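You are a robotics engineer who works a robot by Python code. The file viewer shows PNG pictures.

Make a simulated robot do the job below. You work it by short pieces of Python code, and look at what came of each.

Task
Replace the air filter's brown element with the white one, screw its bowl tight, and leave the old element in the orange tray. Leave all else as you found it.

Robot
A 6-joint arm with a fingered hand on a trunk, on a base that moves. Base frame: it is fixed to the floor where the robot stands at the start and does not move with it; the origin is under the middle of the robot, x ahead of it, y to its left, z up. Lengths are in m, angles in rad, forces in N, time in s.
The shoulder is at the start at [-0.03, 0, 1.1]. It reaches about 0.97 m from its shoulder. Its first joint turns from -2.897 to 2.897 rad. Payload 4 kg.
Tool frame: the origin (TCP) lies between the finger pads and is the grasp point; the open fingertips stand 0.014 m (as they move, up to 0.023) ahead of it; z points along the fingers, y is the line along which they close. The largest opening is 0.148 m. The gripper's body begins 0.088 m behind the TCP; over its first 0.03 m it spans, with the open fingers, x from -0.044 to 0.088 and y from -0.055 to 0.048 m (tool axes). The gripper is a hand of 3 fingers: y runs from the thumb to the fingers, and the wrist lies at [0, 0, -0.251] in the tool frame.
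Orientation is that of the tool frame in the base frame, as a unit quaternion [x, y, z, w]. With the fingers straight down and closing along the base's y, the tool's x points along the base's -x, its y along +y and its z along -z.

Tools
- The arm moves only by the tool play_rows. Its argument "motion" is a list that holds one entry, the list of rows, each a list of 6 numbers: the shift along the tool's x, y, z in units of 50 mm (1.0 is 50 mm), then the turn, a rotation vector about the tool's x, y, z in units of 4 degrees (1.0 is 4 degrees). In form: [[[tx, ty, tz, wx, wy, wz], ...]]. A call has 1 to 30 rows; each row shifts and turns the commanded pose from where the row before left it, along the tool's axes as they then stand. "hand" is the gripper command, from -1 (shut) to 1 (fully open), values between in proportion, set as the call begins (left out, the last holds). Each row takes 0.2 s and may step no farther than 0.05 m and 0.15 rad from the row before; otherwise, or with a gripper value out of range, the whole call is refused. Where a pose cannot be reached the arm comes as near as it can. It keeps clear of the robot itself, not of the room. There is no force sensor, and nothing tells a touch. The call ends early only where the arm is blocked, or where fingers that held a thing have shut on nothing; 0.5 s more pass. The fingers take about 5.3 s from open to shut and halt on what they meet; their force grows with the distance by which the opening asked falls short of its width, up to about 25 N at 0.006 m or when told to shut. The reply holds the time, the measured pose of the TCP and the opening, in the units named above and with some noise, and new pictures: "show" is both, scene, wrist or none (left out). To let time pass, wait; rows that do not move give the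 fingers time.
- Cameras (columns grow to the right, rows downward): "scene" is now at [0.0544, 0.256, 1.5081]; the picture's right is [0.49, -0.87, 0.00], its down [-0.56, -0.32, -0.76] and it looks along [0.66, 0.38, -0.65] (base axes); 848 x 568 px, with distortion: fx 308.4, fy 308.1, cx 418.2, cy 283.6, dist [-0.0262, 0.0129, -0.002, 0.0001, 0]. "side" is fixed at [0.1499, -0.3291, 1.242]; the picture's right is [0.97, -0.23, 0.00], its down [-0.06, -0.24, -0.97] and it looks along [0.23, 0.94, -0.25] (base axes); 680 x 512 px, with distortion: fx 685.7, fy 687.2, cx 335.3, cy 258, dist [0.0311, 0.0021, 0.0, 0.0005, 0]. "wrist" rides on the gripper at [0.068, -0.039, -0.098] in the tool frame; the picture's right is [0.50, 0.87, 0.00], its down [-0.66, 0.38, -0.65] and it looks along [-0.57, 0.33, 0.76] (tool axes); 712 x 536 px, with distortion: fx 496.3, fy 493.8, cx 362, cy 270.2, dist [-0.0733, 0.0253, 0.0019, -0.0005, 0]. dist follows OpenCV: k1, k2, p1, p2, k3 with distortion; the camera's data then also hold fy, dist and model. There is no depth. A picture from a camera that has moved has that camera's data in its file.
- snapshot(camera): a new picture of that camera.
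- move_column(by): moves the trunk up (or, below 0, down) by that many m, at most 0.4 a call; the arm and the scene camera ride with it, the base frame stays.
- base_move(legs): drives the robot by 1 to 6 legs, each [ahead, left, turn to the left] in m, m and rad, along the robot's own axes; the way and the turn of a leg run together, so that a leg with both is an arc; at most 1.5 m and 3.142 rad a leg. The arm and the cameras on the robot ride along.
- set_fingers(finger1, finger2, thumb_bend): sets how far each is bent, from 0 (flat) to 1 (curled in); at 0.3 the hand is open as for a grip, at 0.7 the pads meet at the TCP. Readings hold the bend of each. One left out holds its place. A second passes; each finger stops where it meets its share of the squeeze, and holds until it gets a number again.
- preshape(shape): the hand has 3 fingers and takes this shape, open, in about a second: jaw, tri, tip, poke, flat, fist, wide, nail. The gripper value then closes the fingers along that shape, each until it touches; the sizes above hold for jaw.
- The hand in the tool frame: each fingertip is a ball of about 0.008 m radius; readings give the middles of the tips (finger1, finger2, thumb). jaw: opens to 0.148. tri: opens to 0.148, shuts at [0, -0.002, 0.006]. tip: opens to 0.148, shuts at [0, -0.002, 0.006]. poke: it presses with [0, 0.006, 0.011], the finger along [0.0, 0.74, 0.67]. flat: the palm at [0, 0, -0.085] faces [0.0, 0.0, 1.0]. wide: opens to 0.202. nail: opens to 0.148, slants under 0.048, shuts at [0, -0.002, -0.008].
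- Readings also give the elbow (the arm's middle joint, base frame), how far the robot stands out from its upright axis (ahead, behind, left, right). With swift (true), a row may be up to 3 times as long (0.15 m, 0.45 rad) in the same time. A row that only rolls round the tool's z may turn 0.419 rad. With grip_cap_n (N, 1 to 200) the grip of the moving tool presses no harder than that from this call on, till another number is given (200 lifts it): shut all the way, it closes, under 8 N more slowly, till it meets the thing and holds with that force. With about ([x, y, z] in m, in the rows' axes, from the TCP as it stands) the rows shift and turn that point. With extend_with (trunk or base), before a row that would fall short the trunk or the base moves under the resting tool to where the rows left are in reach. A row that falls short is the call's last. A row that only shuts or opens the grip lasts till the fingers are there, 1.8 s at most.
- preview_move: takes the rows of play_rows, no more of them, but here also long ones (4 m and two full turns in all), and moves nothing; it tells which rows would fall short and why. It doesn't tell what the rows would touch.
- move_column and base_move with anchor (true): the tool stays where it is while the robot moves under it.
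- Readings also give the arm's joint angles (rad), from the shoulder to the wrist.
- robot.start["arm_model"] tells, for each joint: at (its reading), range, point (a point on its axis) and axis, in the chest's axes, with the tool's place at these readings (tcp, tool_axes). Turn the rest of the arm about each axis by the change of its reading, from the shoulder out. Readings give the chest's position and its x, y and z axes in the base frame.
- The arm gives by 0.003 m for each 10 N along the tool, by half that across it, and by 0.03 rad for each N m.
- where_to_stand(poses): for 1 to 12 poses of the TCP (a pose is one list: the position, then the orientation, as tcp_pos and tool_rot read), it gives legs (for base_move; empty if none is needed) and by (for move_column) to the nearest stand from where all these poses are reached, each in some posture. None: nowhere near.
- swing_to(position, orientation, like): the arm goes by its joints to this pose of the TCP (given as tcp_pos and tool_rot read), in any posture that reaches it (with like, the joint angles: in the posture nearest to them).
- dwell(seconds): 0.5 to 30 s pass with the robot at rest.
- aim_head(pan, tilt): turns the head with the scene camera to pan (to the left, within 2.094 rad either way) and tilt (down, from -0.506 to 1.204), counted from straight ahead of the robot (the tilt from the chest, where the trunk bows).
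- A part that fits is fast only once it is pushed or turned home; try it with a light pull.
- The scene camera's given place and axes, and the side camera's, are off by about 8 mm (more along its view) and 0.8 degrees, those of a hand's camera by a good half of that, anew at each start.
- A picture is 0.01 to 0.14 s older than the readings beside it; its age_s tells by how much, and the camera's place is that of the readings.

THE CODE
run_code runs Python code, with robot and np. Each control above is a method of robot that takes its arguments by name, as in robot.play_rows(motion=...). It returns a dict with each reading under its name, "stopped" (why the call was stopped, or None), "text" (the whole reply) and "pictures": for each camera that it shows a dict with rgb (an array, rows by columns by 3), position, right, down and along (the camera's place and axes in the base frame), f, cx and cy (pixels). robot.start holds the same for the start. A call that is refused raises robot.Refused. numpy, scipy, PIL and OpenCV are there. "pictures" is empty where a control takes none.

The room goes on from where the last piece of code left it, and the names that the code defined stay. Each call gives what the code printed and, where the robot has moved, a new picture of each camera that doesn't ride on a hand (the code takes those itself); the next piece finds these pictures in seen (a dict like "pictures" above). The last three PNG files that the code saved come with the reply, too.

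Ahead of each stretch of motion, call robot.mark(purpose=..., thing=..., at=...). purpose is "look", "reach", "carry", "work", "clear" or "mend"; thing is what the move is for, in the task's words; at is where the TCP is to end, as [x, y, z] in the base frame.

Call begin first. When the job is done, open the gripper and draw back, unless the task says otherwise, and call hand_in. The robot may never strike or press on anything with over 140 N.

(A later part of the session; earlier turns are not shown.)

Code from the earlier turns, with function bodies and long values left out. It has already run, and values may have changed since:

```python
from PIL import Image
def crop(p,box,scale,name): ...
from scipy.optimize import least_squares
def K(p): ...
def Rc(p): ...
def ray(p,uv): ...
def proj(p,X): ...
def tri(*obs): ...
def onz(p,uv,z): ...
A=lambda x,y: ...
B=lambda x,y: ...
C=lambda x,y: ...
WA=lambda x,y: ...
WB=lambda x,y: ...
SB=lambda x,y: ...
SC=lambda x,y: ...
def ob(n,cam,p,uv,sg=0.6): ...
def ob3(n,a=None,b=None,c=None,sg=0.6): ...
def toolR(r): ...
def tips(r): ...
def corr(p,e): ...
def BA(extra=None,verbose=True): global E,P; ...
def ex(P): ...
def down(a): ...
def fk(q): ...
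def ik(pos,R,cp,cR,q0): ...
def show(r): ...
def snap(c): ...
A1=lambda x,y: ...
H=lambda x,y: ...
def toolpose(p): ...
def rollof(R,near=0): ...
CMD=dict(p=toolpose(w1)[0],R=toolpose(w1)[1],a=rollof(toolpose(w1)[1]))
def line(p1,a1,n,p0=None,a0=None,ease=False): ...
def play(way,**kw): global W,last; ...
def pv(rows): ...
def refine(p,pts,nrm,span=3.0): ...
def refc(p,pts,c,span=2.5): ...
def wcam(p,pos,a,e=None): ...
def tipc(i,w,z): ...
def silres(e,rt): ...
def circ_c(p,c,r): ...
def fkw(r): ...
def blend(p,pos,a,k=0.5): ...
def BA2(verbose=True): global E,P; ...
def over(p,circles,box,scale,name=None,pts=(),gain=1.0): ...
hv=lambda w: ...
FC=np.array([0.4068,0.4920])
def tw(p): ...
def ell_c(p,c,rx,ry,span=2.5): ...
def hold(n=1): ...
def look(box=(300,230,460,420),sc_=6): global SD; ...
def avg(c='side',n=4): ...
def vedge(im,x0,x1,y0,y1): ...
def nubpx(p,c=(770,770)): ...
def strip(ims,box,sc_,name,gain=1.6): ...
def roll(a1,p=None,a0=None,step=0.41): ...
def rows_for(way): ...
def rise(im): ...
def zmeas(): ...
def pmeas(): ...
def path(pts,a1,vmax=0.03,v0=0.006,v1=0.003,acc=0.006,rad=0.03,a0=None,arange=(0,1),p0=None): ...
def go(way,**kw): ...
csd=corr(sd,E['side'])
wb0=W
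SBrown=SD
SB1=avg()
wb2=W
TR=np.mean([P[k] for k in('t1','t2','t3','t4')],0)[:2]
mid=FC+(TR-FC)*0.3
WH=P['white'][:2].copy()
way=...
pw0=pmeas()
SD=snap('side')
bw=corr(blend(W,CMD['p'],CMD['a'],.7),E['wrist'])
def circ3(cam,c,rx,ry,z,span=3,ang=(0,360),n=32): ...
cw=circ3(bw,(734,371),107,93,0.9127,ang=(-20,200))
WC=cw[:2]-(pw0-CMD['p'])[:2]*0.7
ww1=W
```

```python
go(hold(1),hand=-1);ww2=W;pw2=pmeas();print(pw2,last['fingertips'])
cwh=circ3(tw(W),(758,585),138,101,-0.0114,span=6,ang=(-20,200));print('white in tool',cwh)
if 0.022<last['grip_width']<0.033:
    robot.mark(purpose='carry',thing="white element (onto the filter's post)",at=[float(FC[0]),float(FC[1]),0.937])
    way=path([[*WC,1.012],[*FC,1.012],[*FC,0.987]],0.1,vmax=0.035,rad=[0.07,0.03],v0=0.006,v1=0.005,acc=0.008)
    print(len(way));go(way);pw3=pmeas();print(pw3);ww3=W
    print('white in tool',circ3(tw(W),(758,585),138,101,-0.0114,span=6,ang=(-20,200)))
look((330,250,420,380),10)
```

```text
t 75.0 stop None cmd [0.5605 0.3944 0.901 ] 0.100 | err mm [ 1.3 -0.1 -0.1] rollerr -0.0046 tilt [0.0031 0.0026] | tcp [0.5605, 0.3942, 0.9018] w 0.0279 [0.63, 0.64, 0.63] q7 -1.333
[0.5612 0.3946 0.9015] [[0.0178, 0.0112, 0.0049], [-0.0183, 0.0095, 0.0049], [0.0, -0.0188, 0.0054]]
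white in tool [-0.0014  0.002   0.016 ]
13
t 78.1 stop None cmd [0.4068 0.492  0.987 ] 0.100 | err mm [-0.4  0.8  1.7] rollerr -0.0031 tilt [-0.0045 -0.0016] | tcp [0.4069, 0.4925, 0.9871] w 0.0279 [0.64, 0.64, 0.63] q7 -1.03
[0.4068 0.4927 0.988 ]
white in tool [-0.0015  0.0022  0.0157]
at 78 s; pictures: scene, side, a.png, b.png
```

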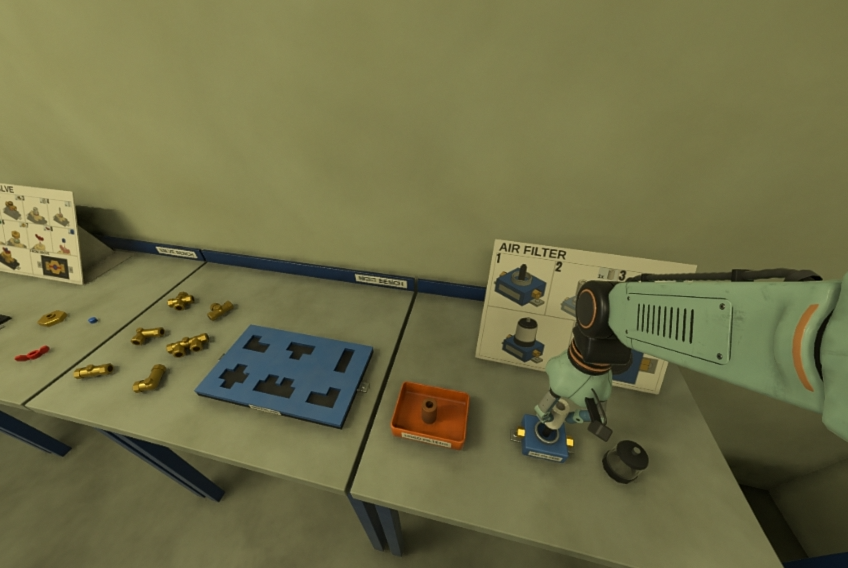

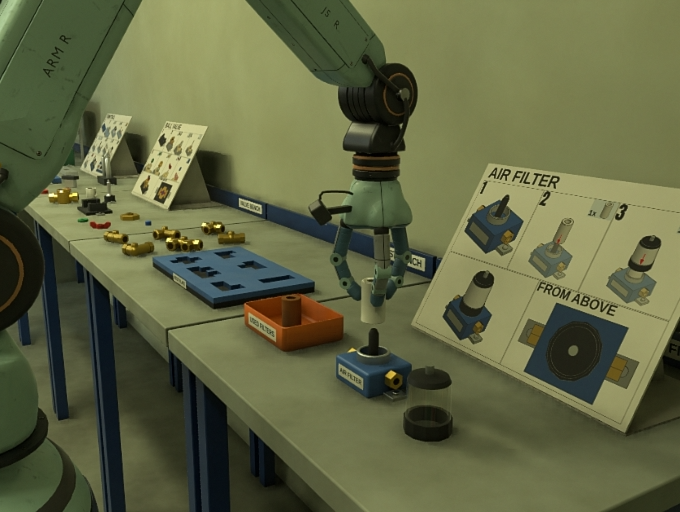

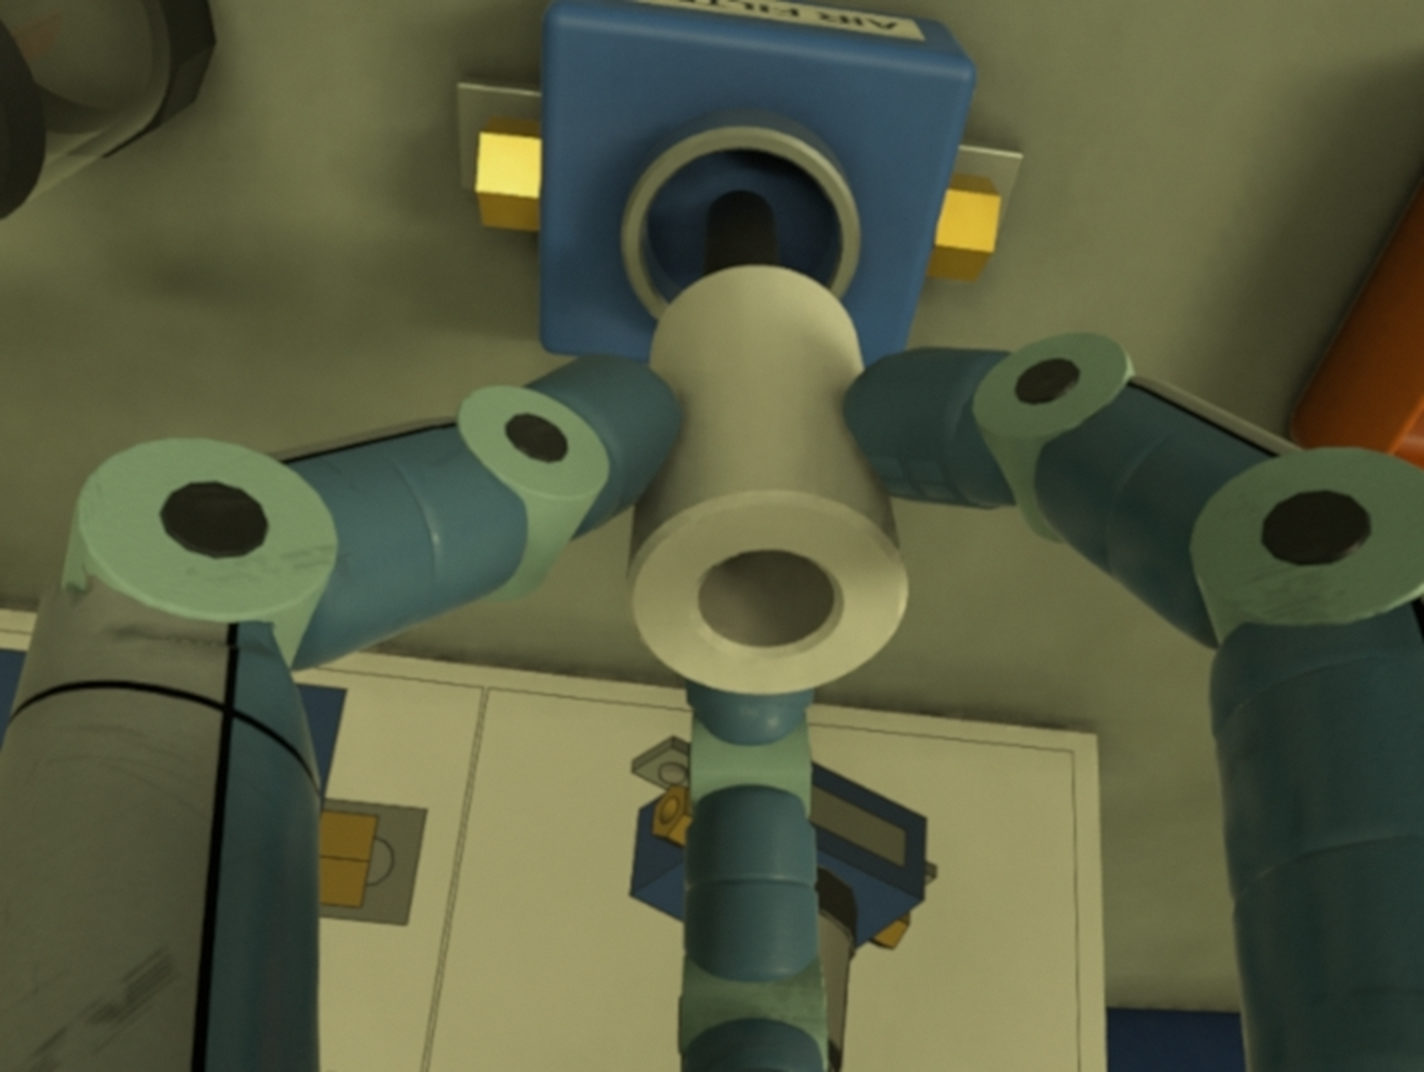

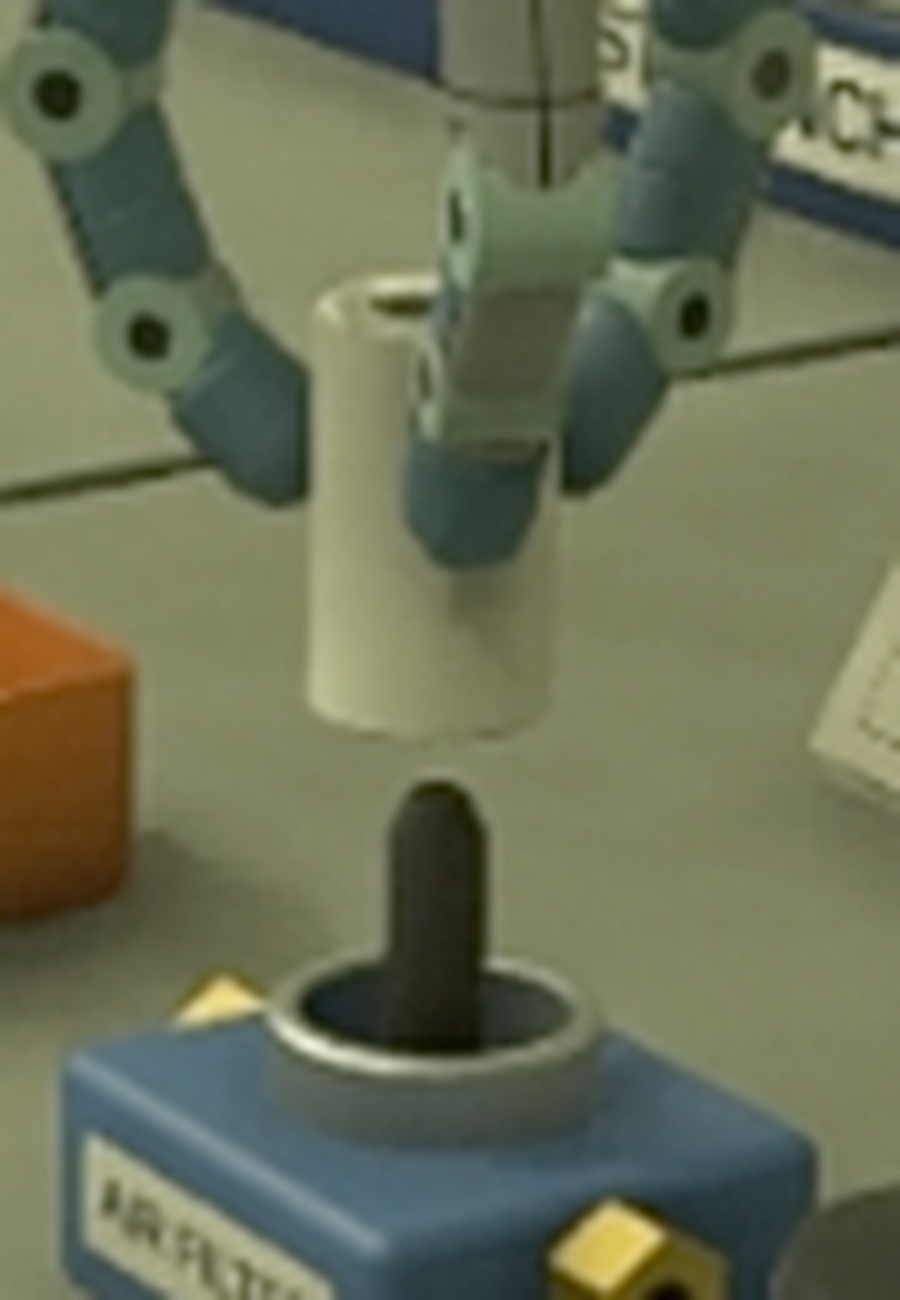

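```python
T=tw(ww3)
ring=circ3(T,(741,238),119,113,pw3[2]-0.9055,ang=(150,390));print('ring in tool',ring)
bot=circ3(T,(757,358),105,93,0.0412,ang=(200,340));print('bottom in tool',bot)
def fitfix(cam,c,rx,ry,z,r,ang,span=3):
    an=np.radians(np.linspace(*ang,24));pts=refc(cam,[(c[0]+rx*np.cos(t),c[1]+ry*np.sin(t)) for t in an],c,span)
    X=np.array([onz(cam,uv,z)[:2] for uv in pts])
    return least_squares(lambda x:(np.linalg.norm(X-x,axis=1)-r)/.0002,[0,0],loss='cauchy',x_scale=.001).x
b=fitfix(T,(757,358),105,93,0.0412,.0155,(200,340));print('held',b)
print('before grip',fitfix(tw(ww1),(749,350),105,93,0.0412,.0155,(200,340)))
d=down(0.1).apply([*(ring[:2]-b),0]);print('shift needed (base)',d)
over(T,[(*ring[:2],pw3[2]-0.9055,ring[2]),(*b,.0412,.0155),(*ring[:2],.0412,.0155)],(280,40,480,360),4,'a.png')
SW=avg();o_,d_=ray(csd,(330+43.1-.5,250+70.5-.5));print('side: bottom',o_+d_*(0.494-o_[1])/d_[1]);o_,d_=ray(csd,(330+43.8-.5,250+79-.5));print('side: post',o_+d_*(0.492-o_[1])/d_[1])
```

```text
ring in tool [-0.0009 -0.0004  0.0222]
bottom in tool [-0.0007  0.0014  0.016 ]
held [-0.0002  0.0011]
before grip [ 0.0004 -0.0003]
shift needed (base) [ 0.0007 -0.0015  0.    ]
side: bottom [0.4068 0.494  0.9476]
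side: post [0.4073 0.492  0.9364]
at 78 s; pictures: a.png
```

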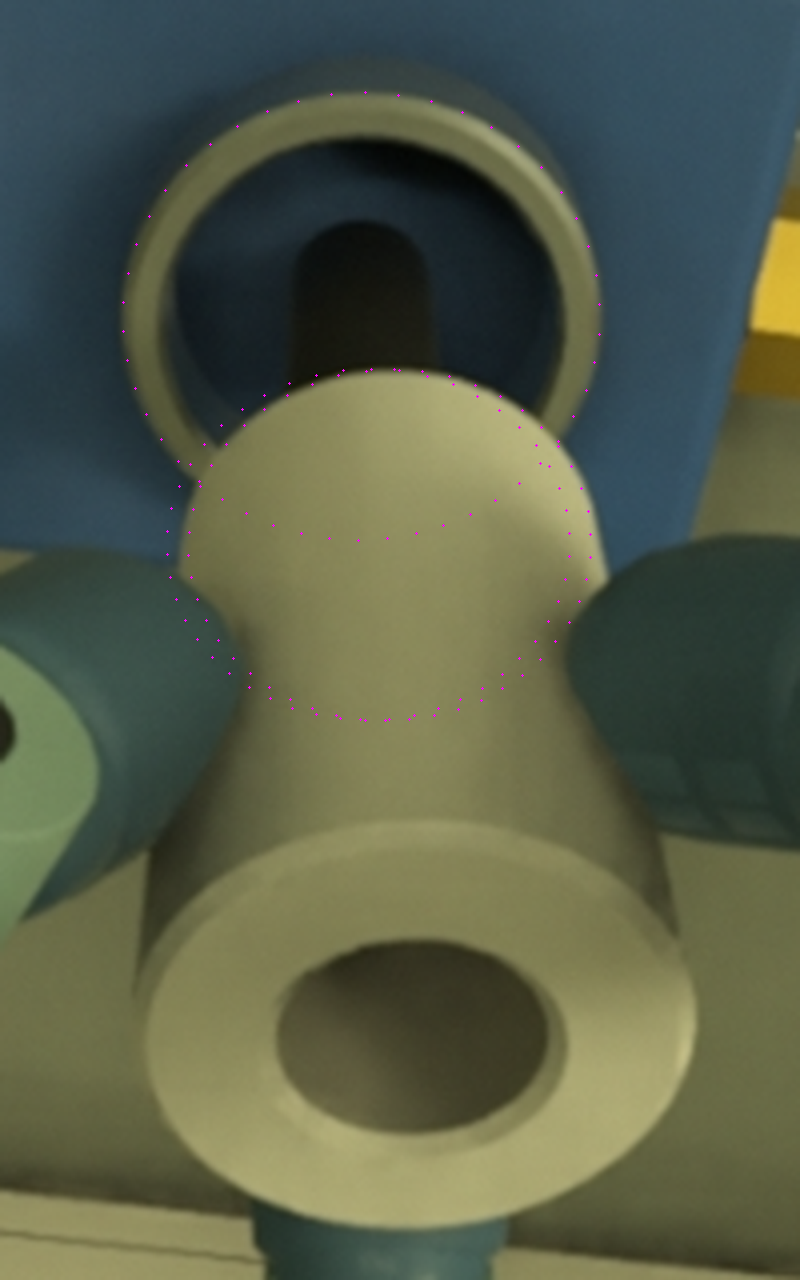

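```python
IC=FC+[0.0005,-0.0017]
robot.mark(purpose='work',thing="white element (press it home on the post)",at=[float(IC[0]),float(IC[1]),0.937])
zs=[.983,.979,.975,.970,.963,.955,.948,.942,.938,.935,.9325]
go([(np.array([*IC,z]),0.1) for z in zs]);pw4=pmeas();print(pw4);ww4=W
print('white in tool',circ3(tw(W),(766,590),138,101,-0.0114,span=6,ang=(-20,200)))
look((330,270,420,400),10);SW4=avg();strip([SB1['rgb'],SW4['rgb']],(340,295,410,375),10,'c.png')
```

```text
t 80.5 stop None cmd [0.4073 0.4903 0.9325] 0.100 | err mm [-0.1  0.1  3.4] rollerr -0.0053 tilt [-0.0041 -0.0024] | tcp [0.408, 0.491, 0.9346] w 0.028 [0.64, 0.64, 0.63] q7 -1.03
[0.4077 0.4907 0.935 ]
white in tool [-0.0014  0.0019  0.0161]
at 81 s; pictures: scene, side, a.png, b.png, c.png
```

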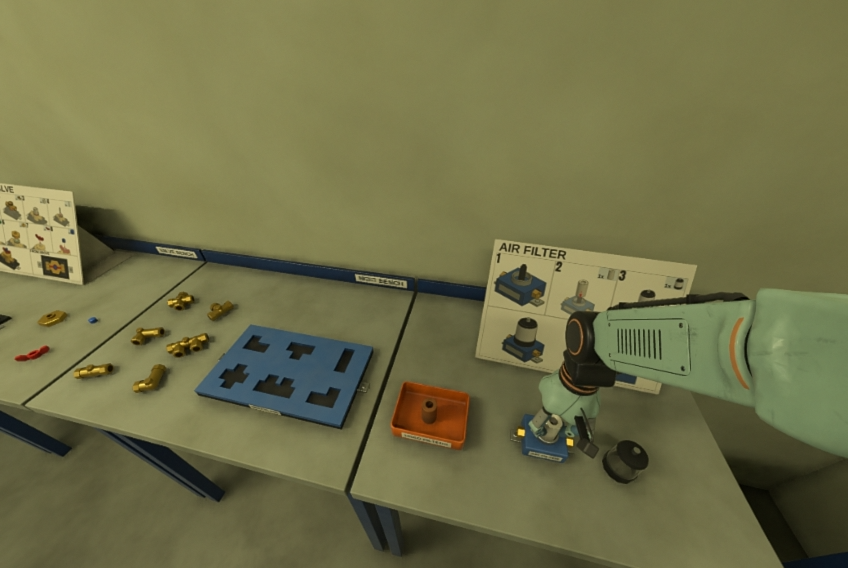

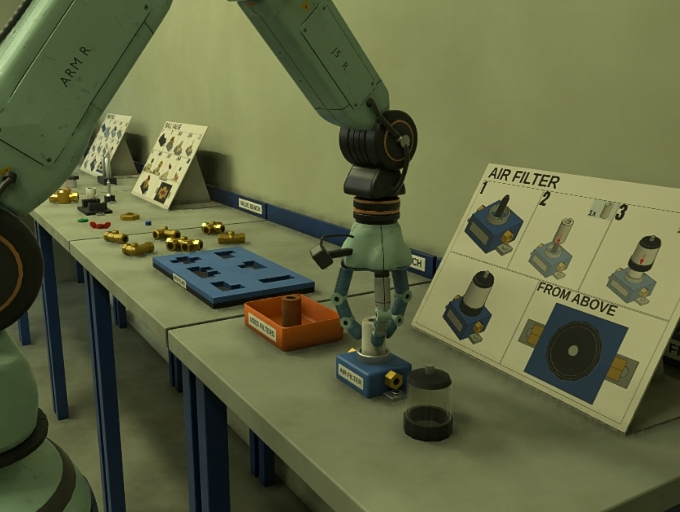

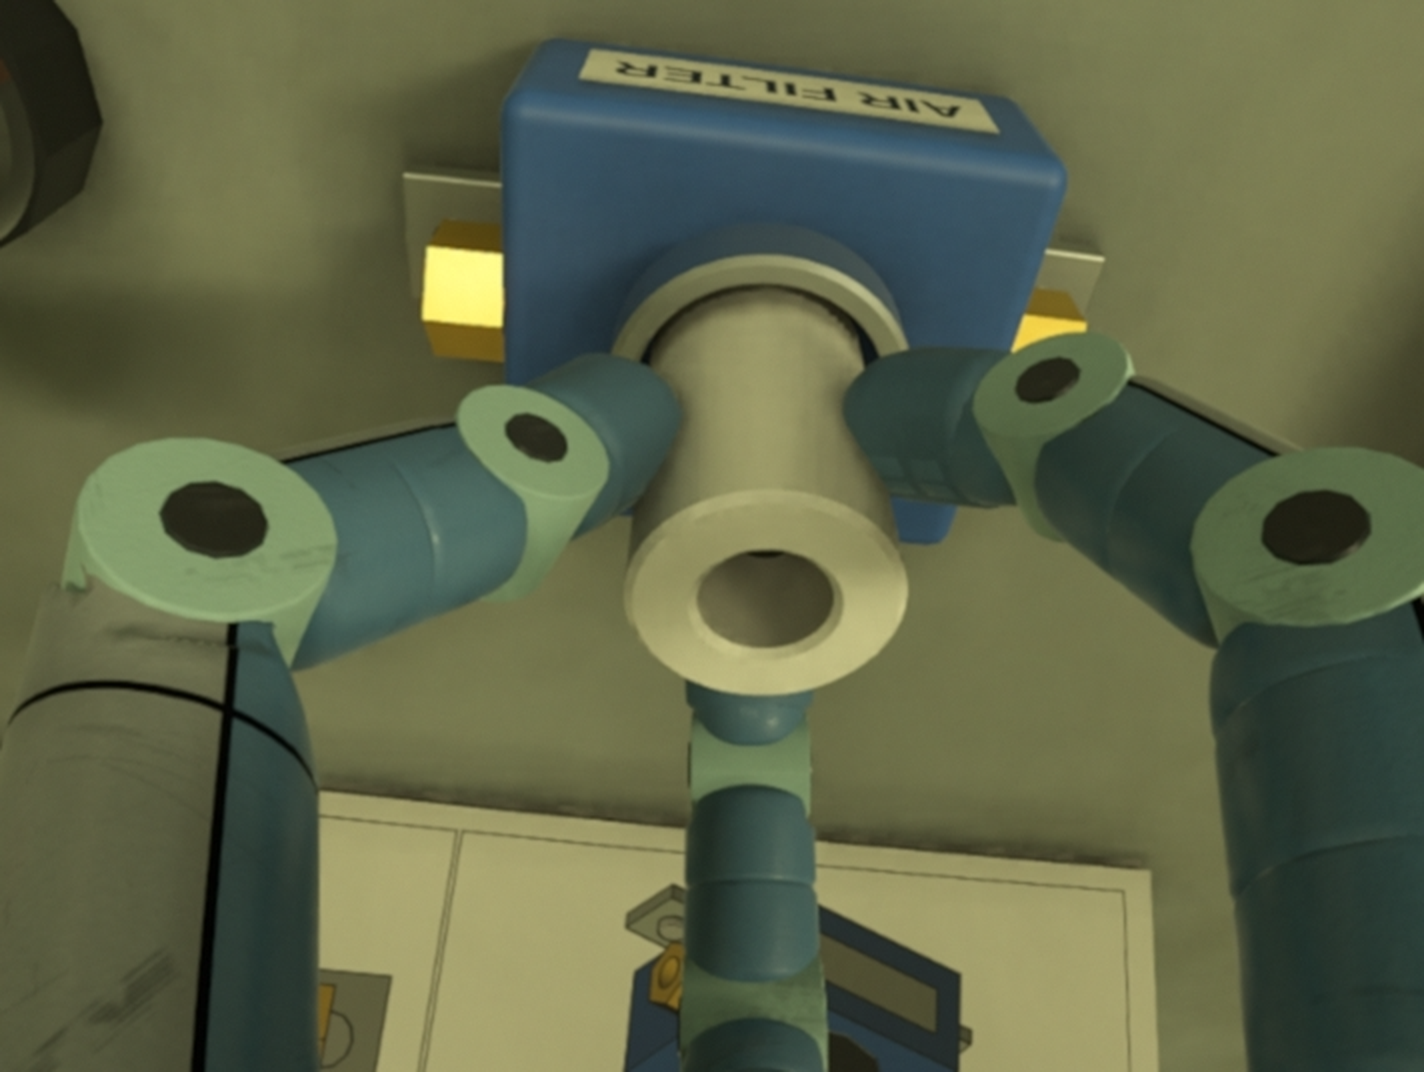

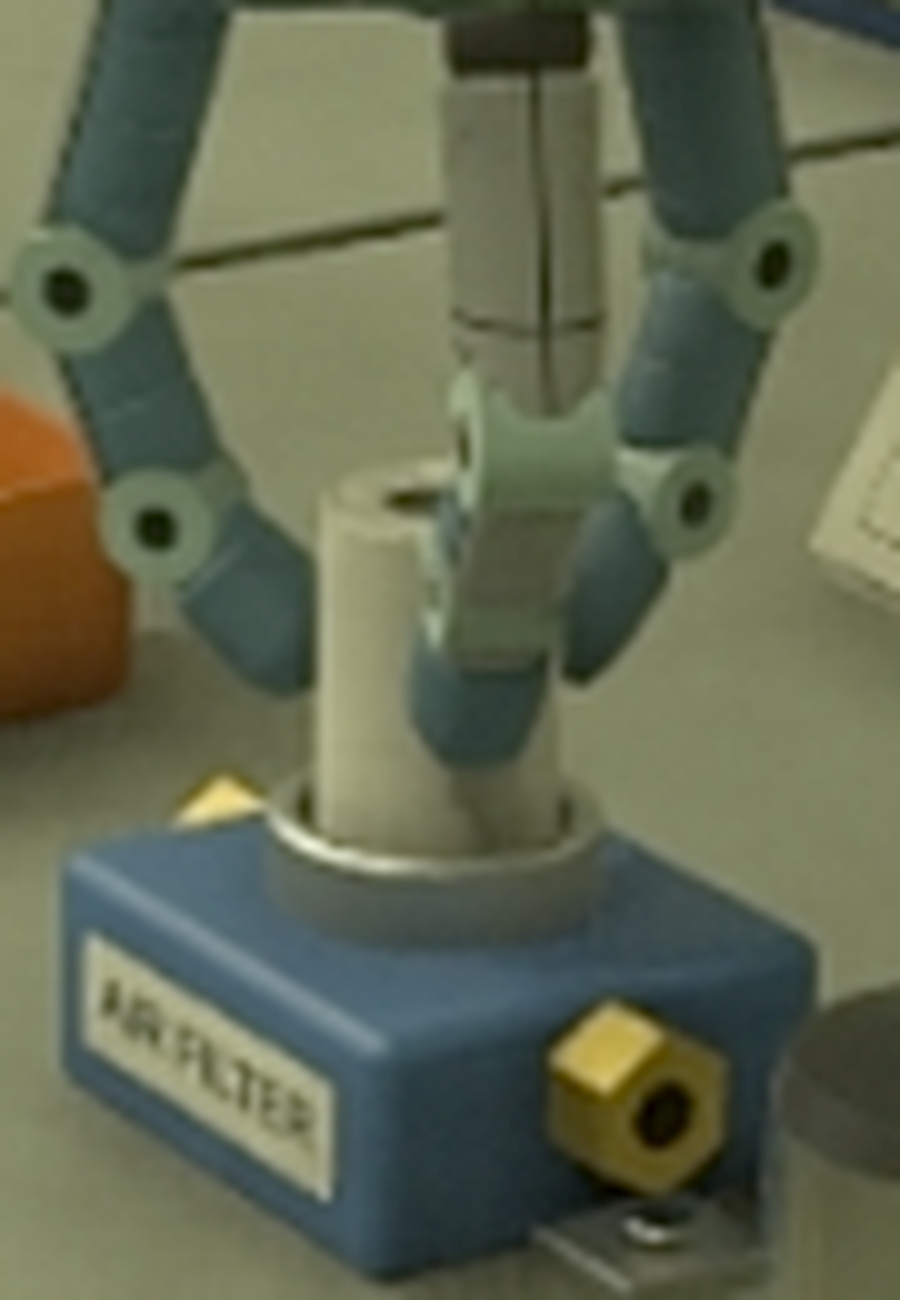

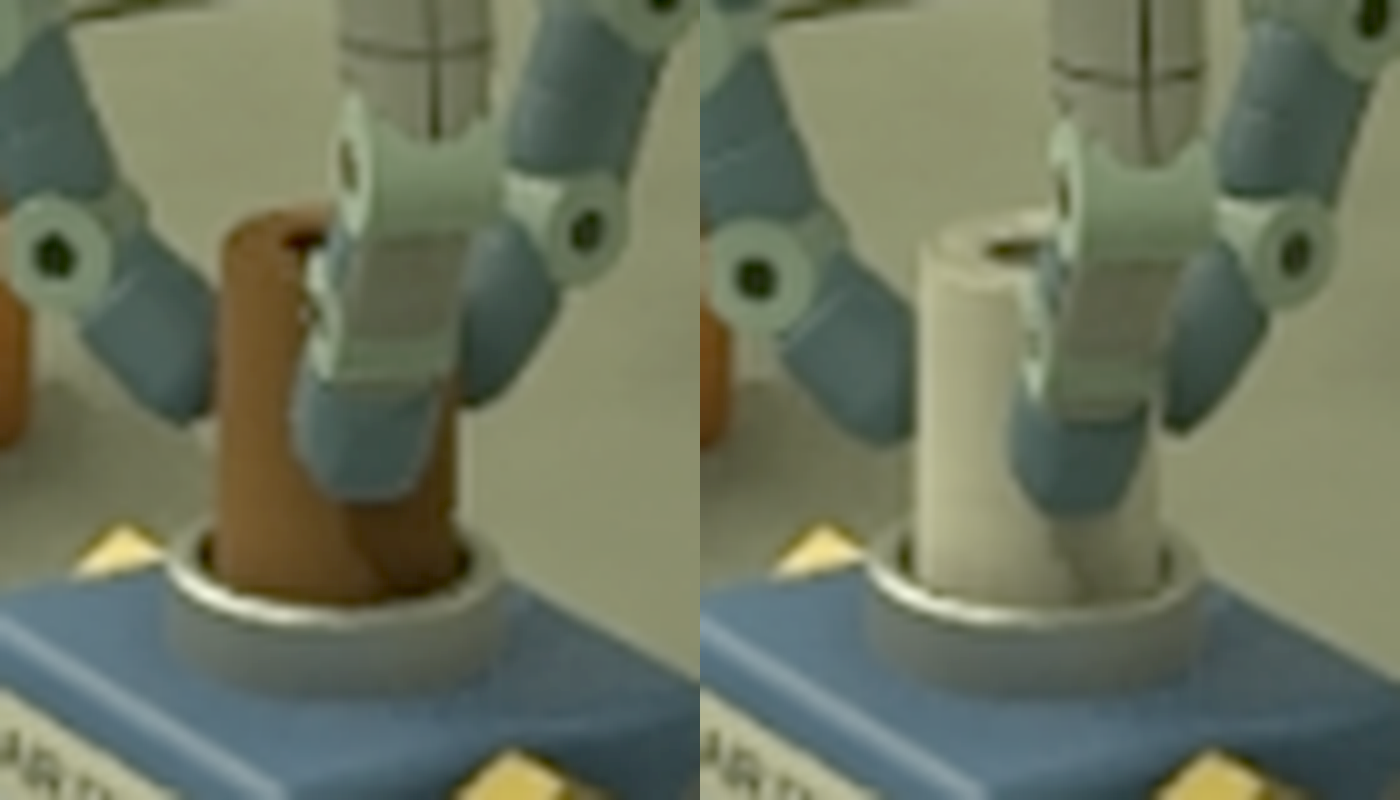

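```python
strip([SBrown['rgb'],SW4['rgb']],(355,308,393,340),18,'c.png',gain=1.3)
Image.fromarray(np.hstack([over(wb0,[],(295,225,455,350),4),over(ww4,[],(302,233,462,358),4)])).save('a.png')
for im in (SBrown['rgb'],SW4['rgb']):
    print(np.round(im[313:326,370:373].astype(float).mean((1,2))))
```

```text
[91. 92. 94. 75. 55. 33. 10. 10. 31. 58. 48. 37. 32.]
[ 92.  92.  93. 115. 120. 101.  33.  30.  73. 128. 123. 106.  98.]
at 81 s; pictures: c.png, a.png
```

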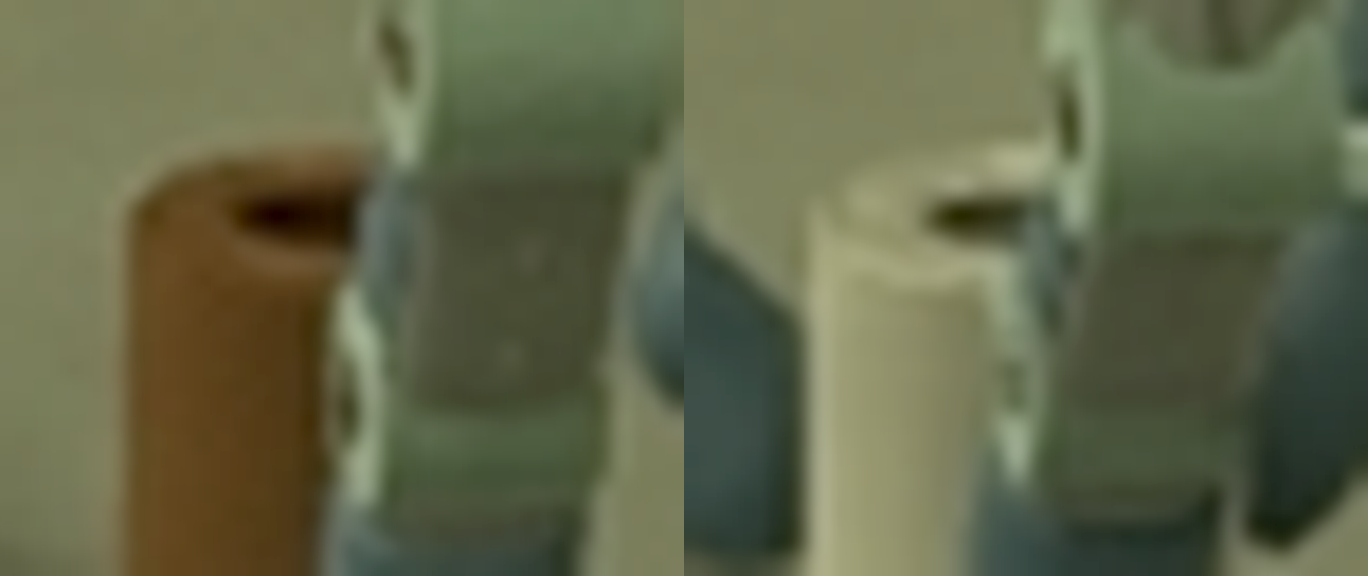

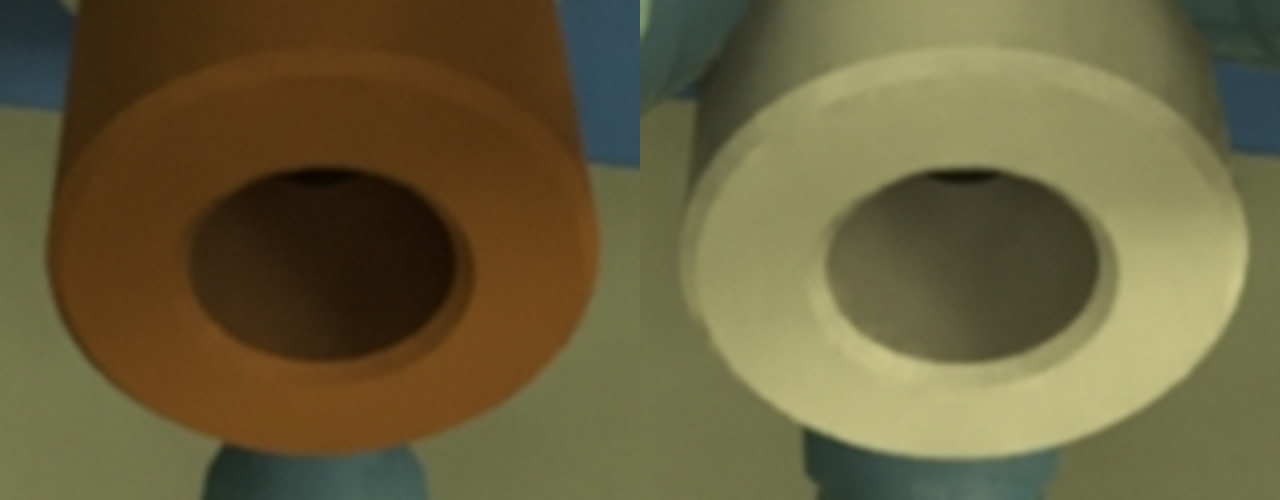

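```python
robot.mark(purpose='clear',thing="white element",at=[float(IC[0]),float(IC[1]),0.98])
go(hold(1),hand=hv(0.046));print(pmeas());ww5=W
BC=np.array([0.4302,0.3502])
robot.mark(purpose='reach',thing="air filter's bowl",at=[0.4302,0.3502,0.902])
way=path([[*IC,1.005],[*BC,1.005],[*BC,0.9015]],-1.38,vmax=0.035,rad=[0.04,0.04],arange=(0.1,0.95),v0=0.008,v1=0.004,acc=0.008)
print(len(way));go(way,hand=hv(0.068));print(pmeas(),nubpx(W));look((330,270,510,450),7)
```

```text
t 81.7 stop None cmd [0.4073 0.4903 0.9325] 0.100 | err mm [ 0.7  0.4 -0.7] rollerr -0.0047 tilt [-0.0048 -0.0018] | tcp [0.4073, 0.4901, 0.9322] w 0.0482 [0.58, 0.58, 0.57] q7 -1.028
[0.4077 0.4906 0.9323]
13
t 84.6 stop None cmd [0.4302 0.3502 0.9015] -1.380 | err mm [0.7 1.5 1.4] rollerr -0.0033 tilt [0.0006 0.0017] | tcp [0.4301, 0.35, 0.9009] w 0.067 [0.52, 0.52, 0.52] q7 -2.875
[0.4308 0.3511 0.902 ] [383.9503 387.0093]
at 85 s; pictures: scene, side, a.png, b.png
```

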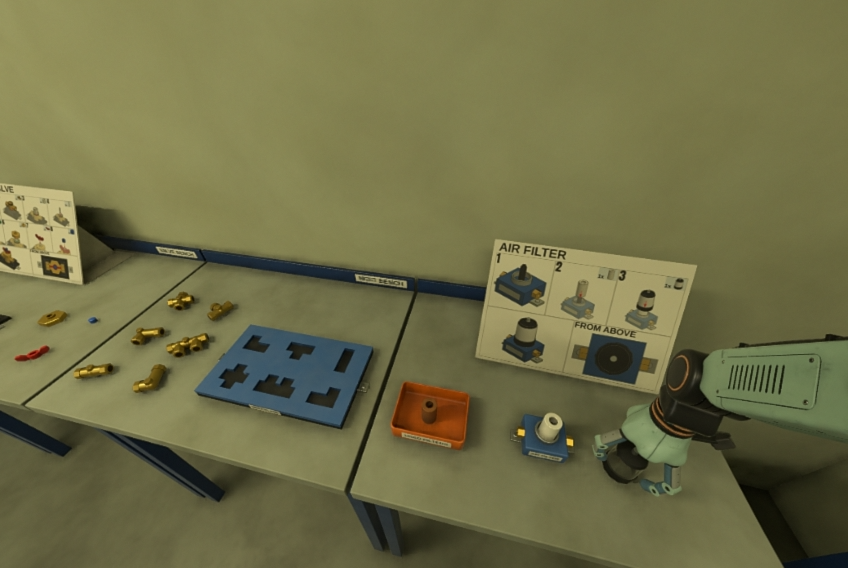

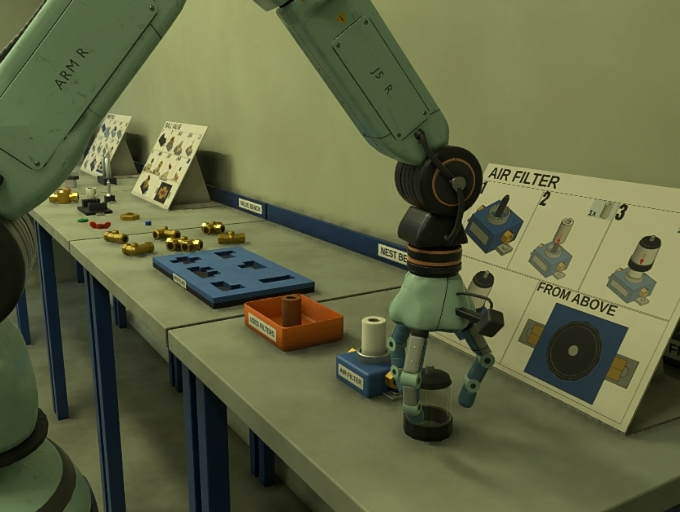

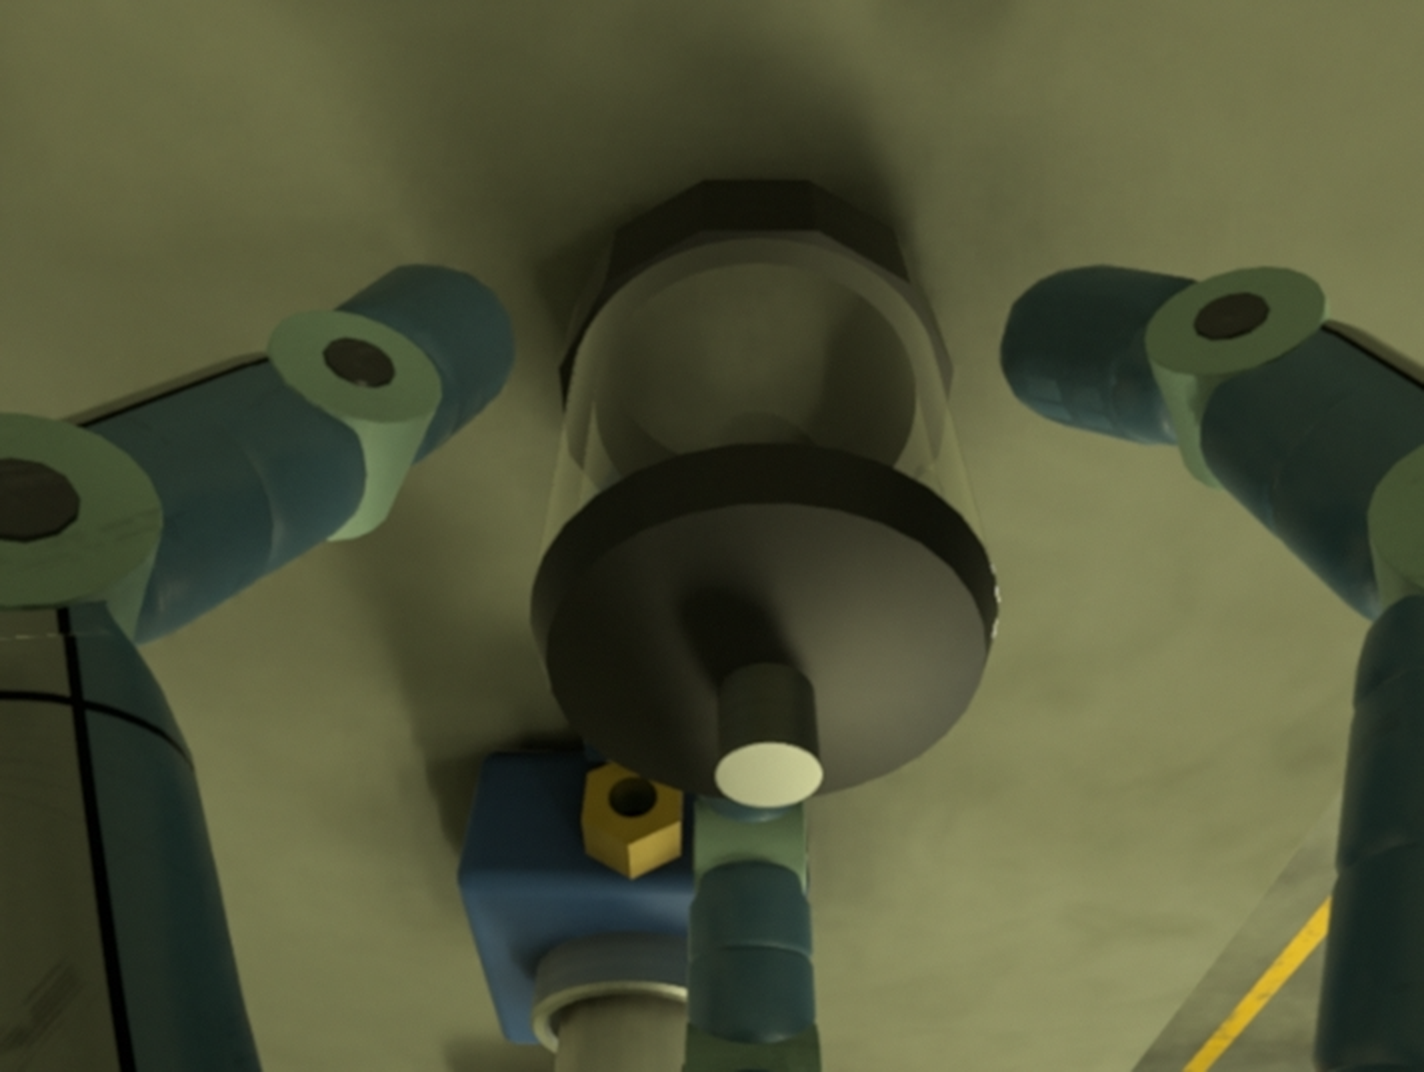

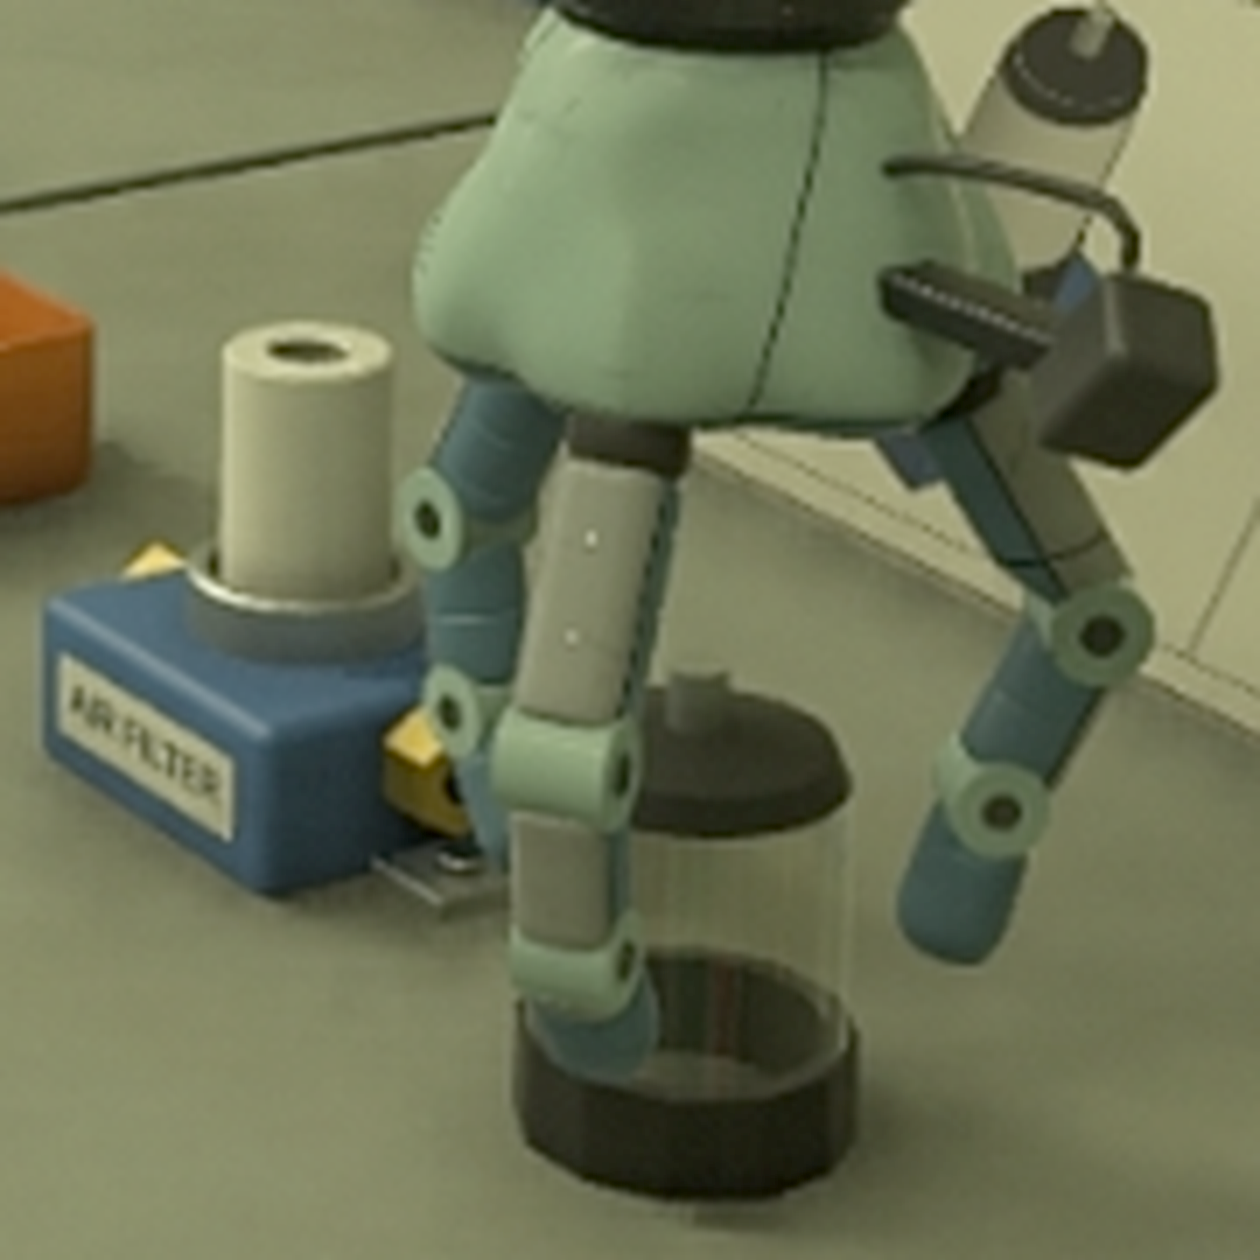

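```python
wg0=W
go(hold(1),hand=-1);wg1=W;nb=nubpx(W);pg1=pmeas();print(pg1,nb,last['fingertips'])
if 0.041<last['grip_width']<0.052 and np.linalg.norm(nb-[385,386])<9:
    robot.mark(purpose='carry',thing="air filter's bowl (back onto the filter)",at=[float(FC[0]),float(FC[1]),0.944])
    way=path([[*BC,1.035],[*FC,1.035],[*FC,0.957]],-1.74,vmax=0.03,rad=[0.06,0.03],arange=(0.35,0.85),v0=0.006,v1=0.005,acc=0.006)
    print(len(way));go(way);pg2=pmeas();print(pg2,nubpx(W));wg2=W
look((330,270,420,400),10)
```

```text
t 86.0 stop None cmd [0.4302 0.3502 0.9015] -1.380 | err mm [2.4 1.2 0.8] rollerr -0.0011 tilt [0.0016 0.0004] | tcp [0.4301, 0.35, 0.9012] w 0.0448 [0.58, 0.58, 0.59] q7 -2.871
[0.4314 0.351  0.9019] [384.8258 385.6184] [[0.0281, 0.016, 0.0045], [-0.0259, 0.016, 0.0062], [0.0002, -0.0283, 0.0045]]
15
t 89.5 stop None cmd [0.4068 0.492  0.957 ] -1.740 | err mm [ 0.6 -0.   1.2] rollerr -0.0051 tilt [-0.001  -0.0041] | tcp [0.4069, 0.4915, 0.9565] w 0.0444 [0.58, 0.58, 0.59] q7 -2.864
[0.4074 0.4918 0.9573] [385.0623 384.7337]
at 89 s; pictures: scene, side, a.png, b.png
```

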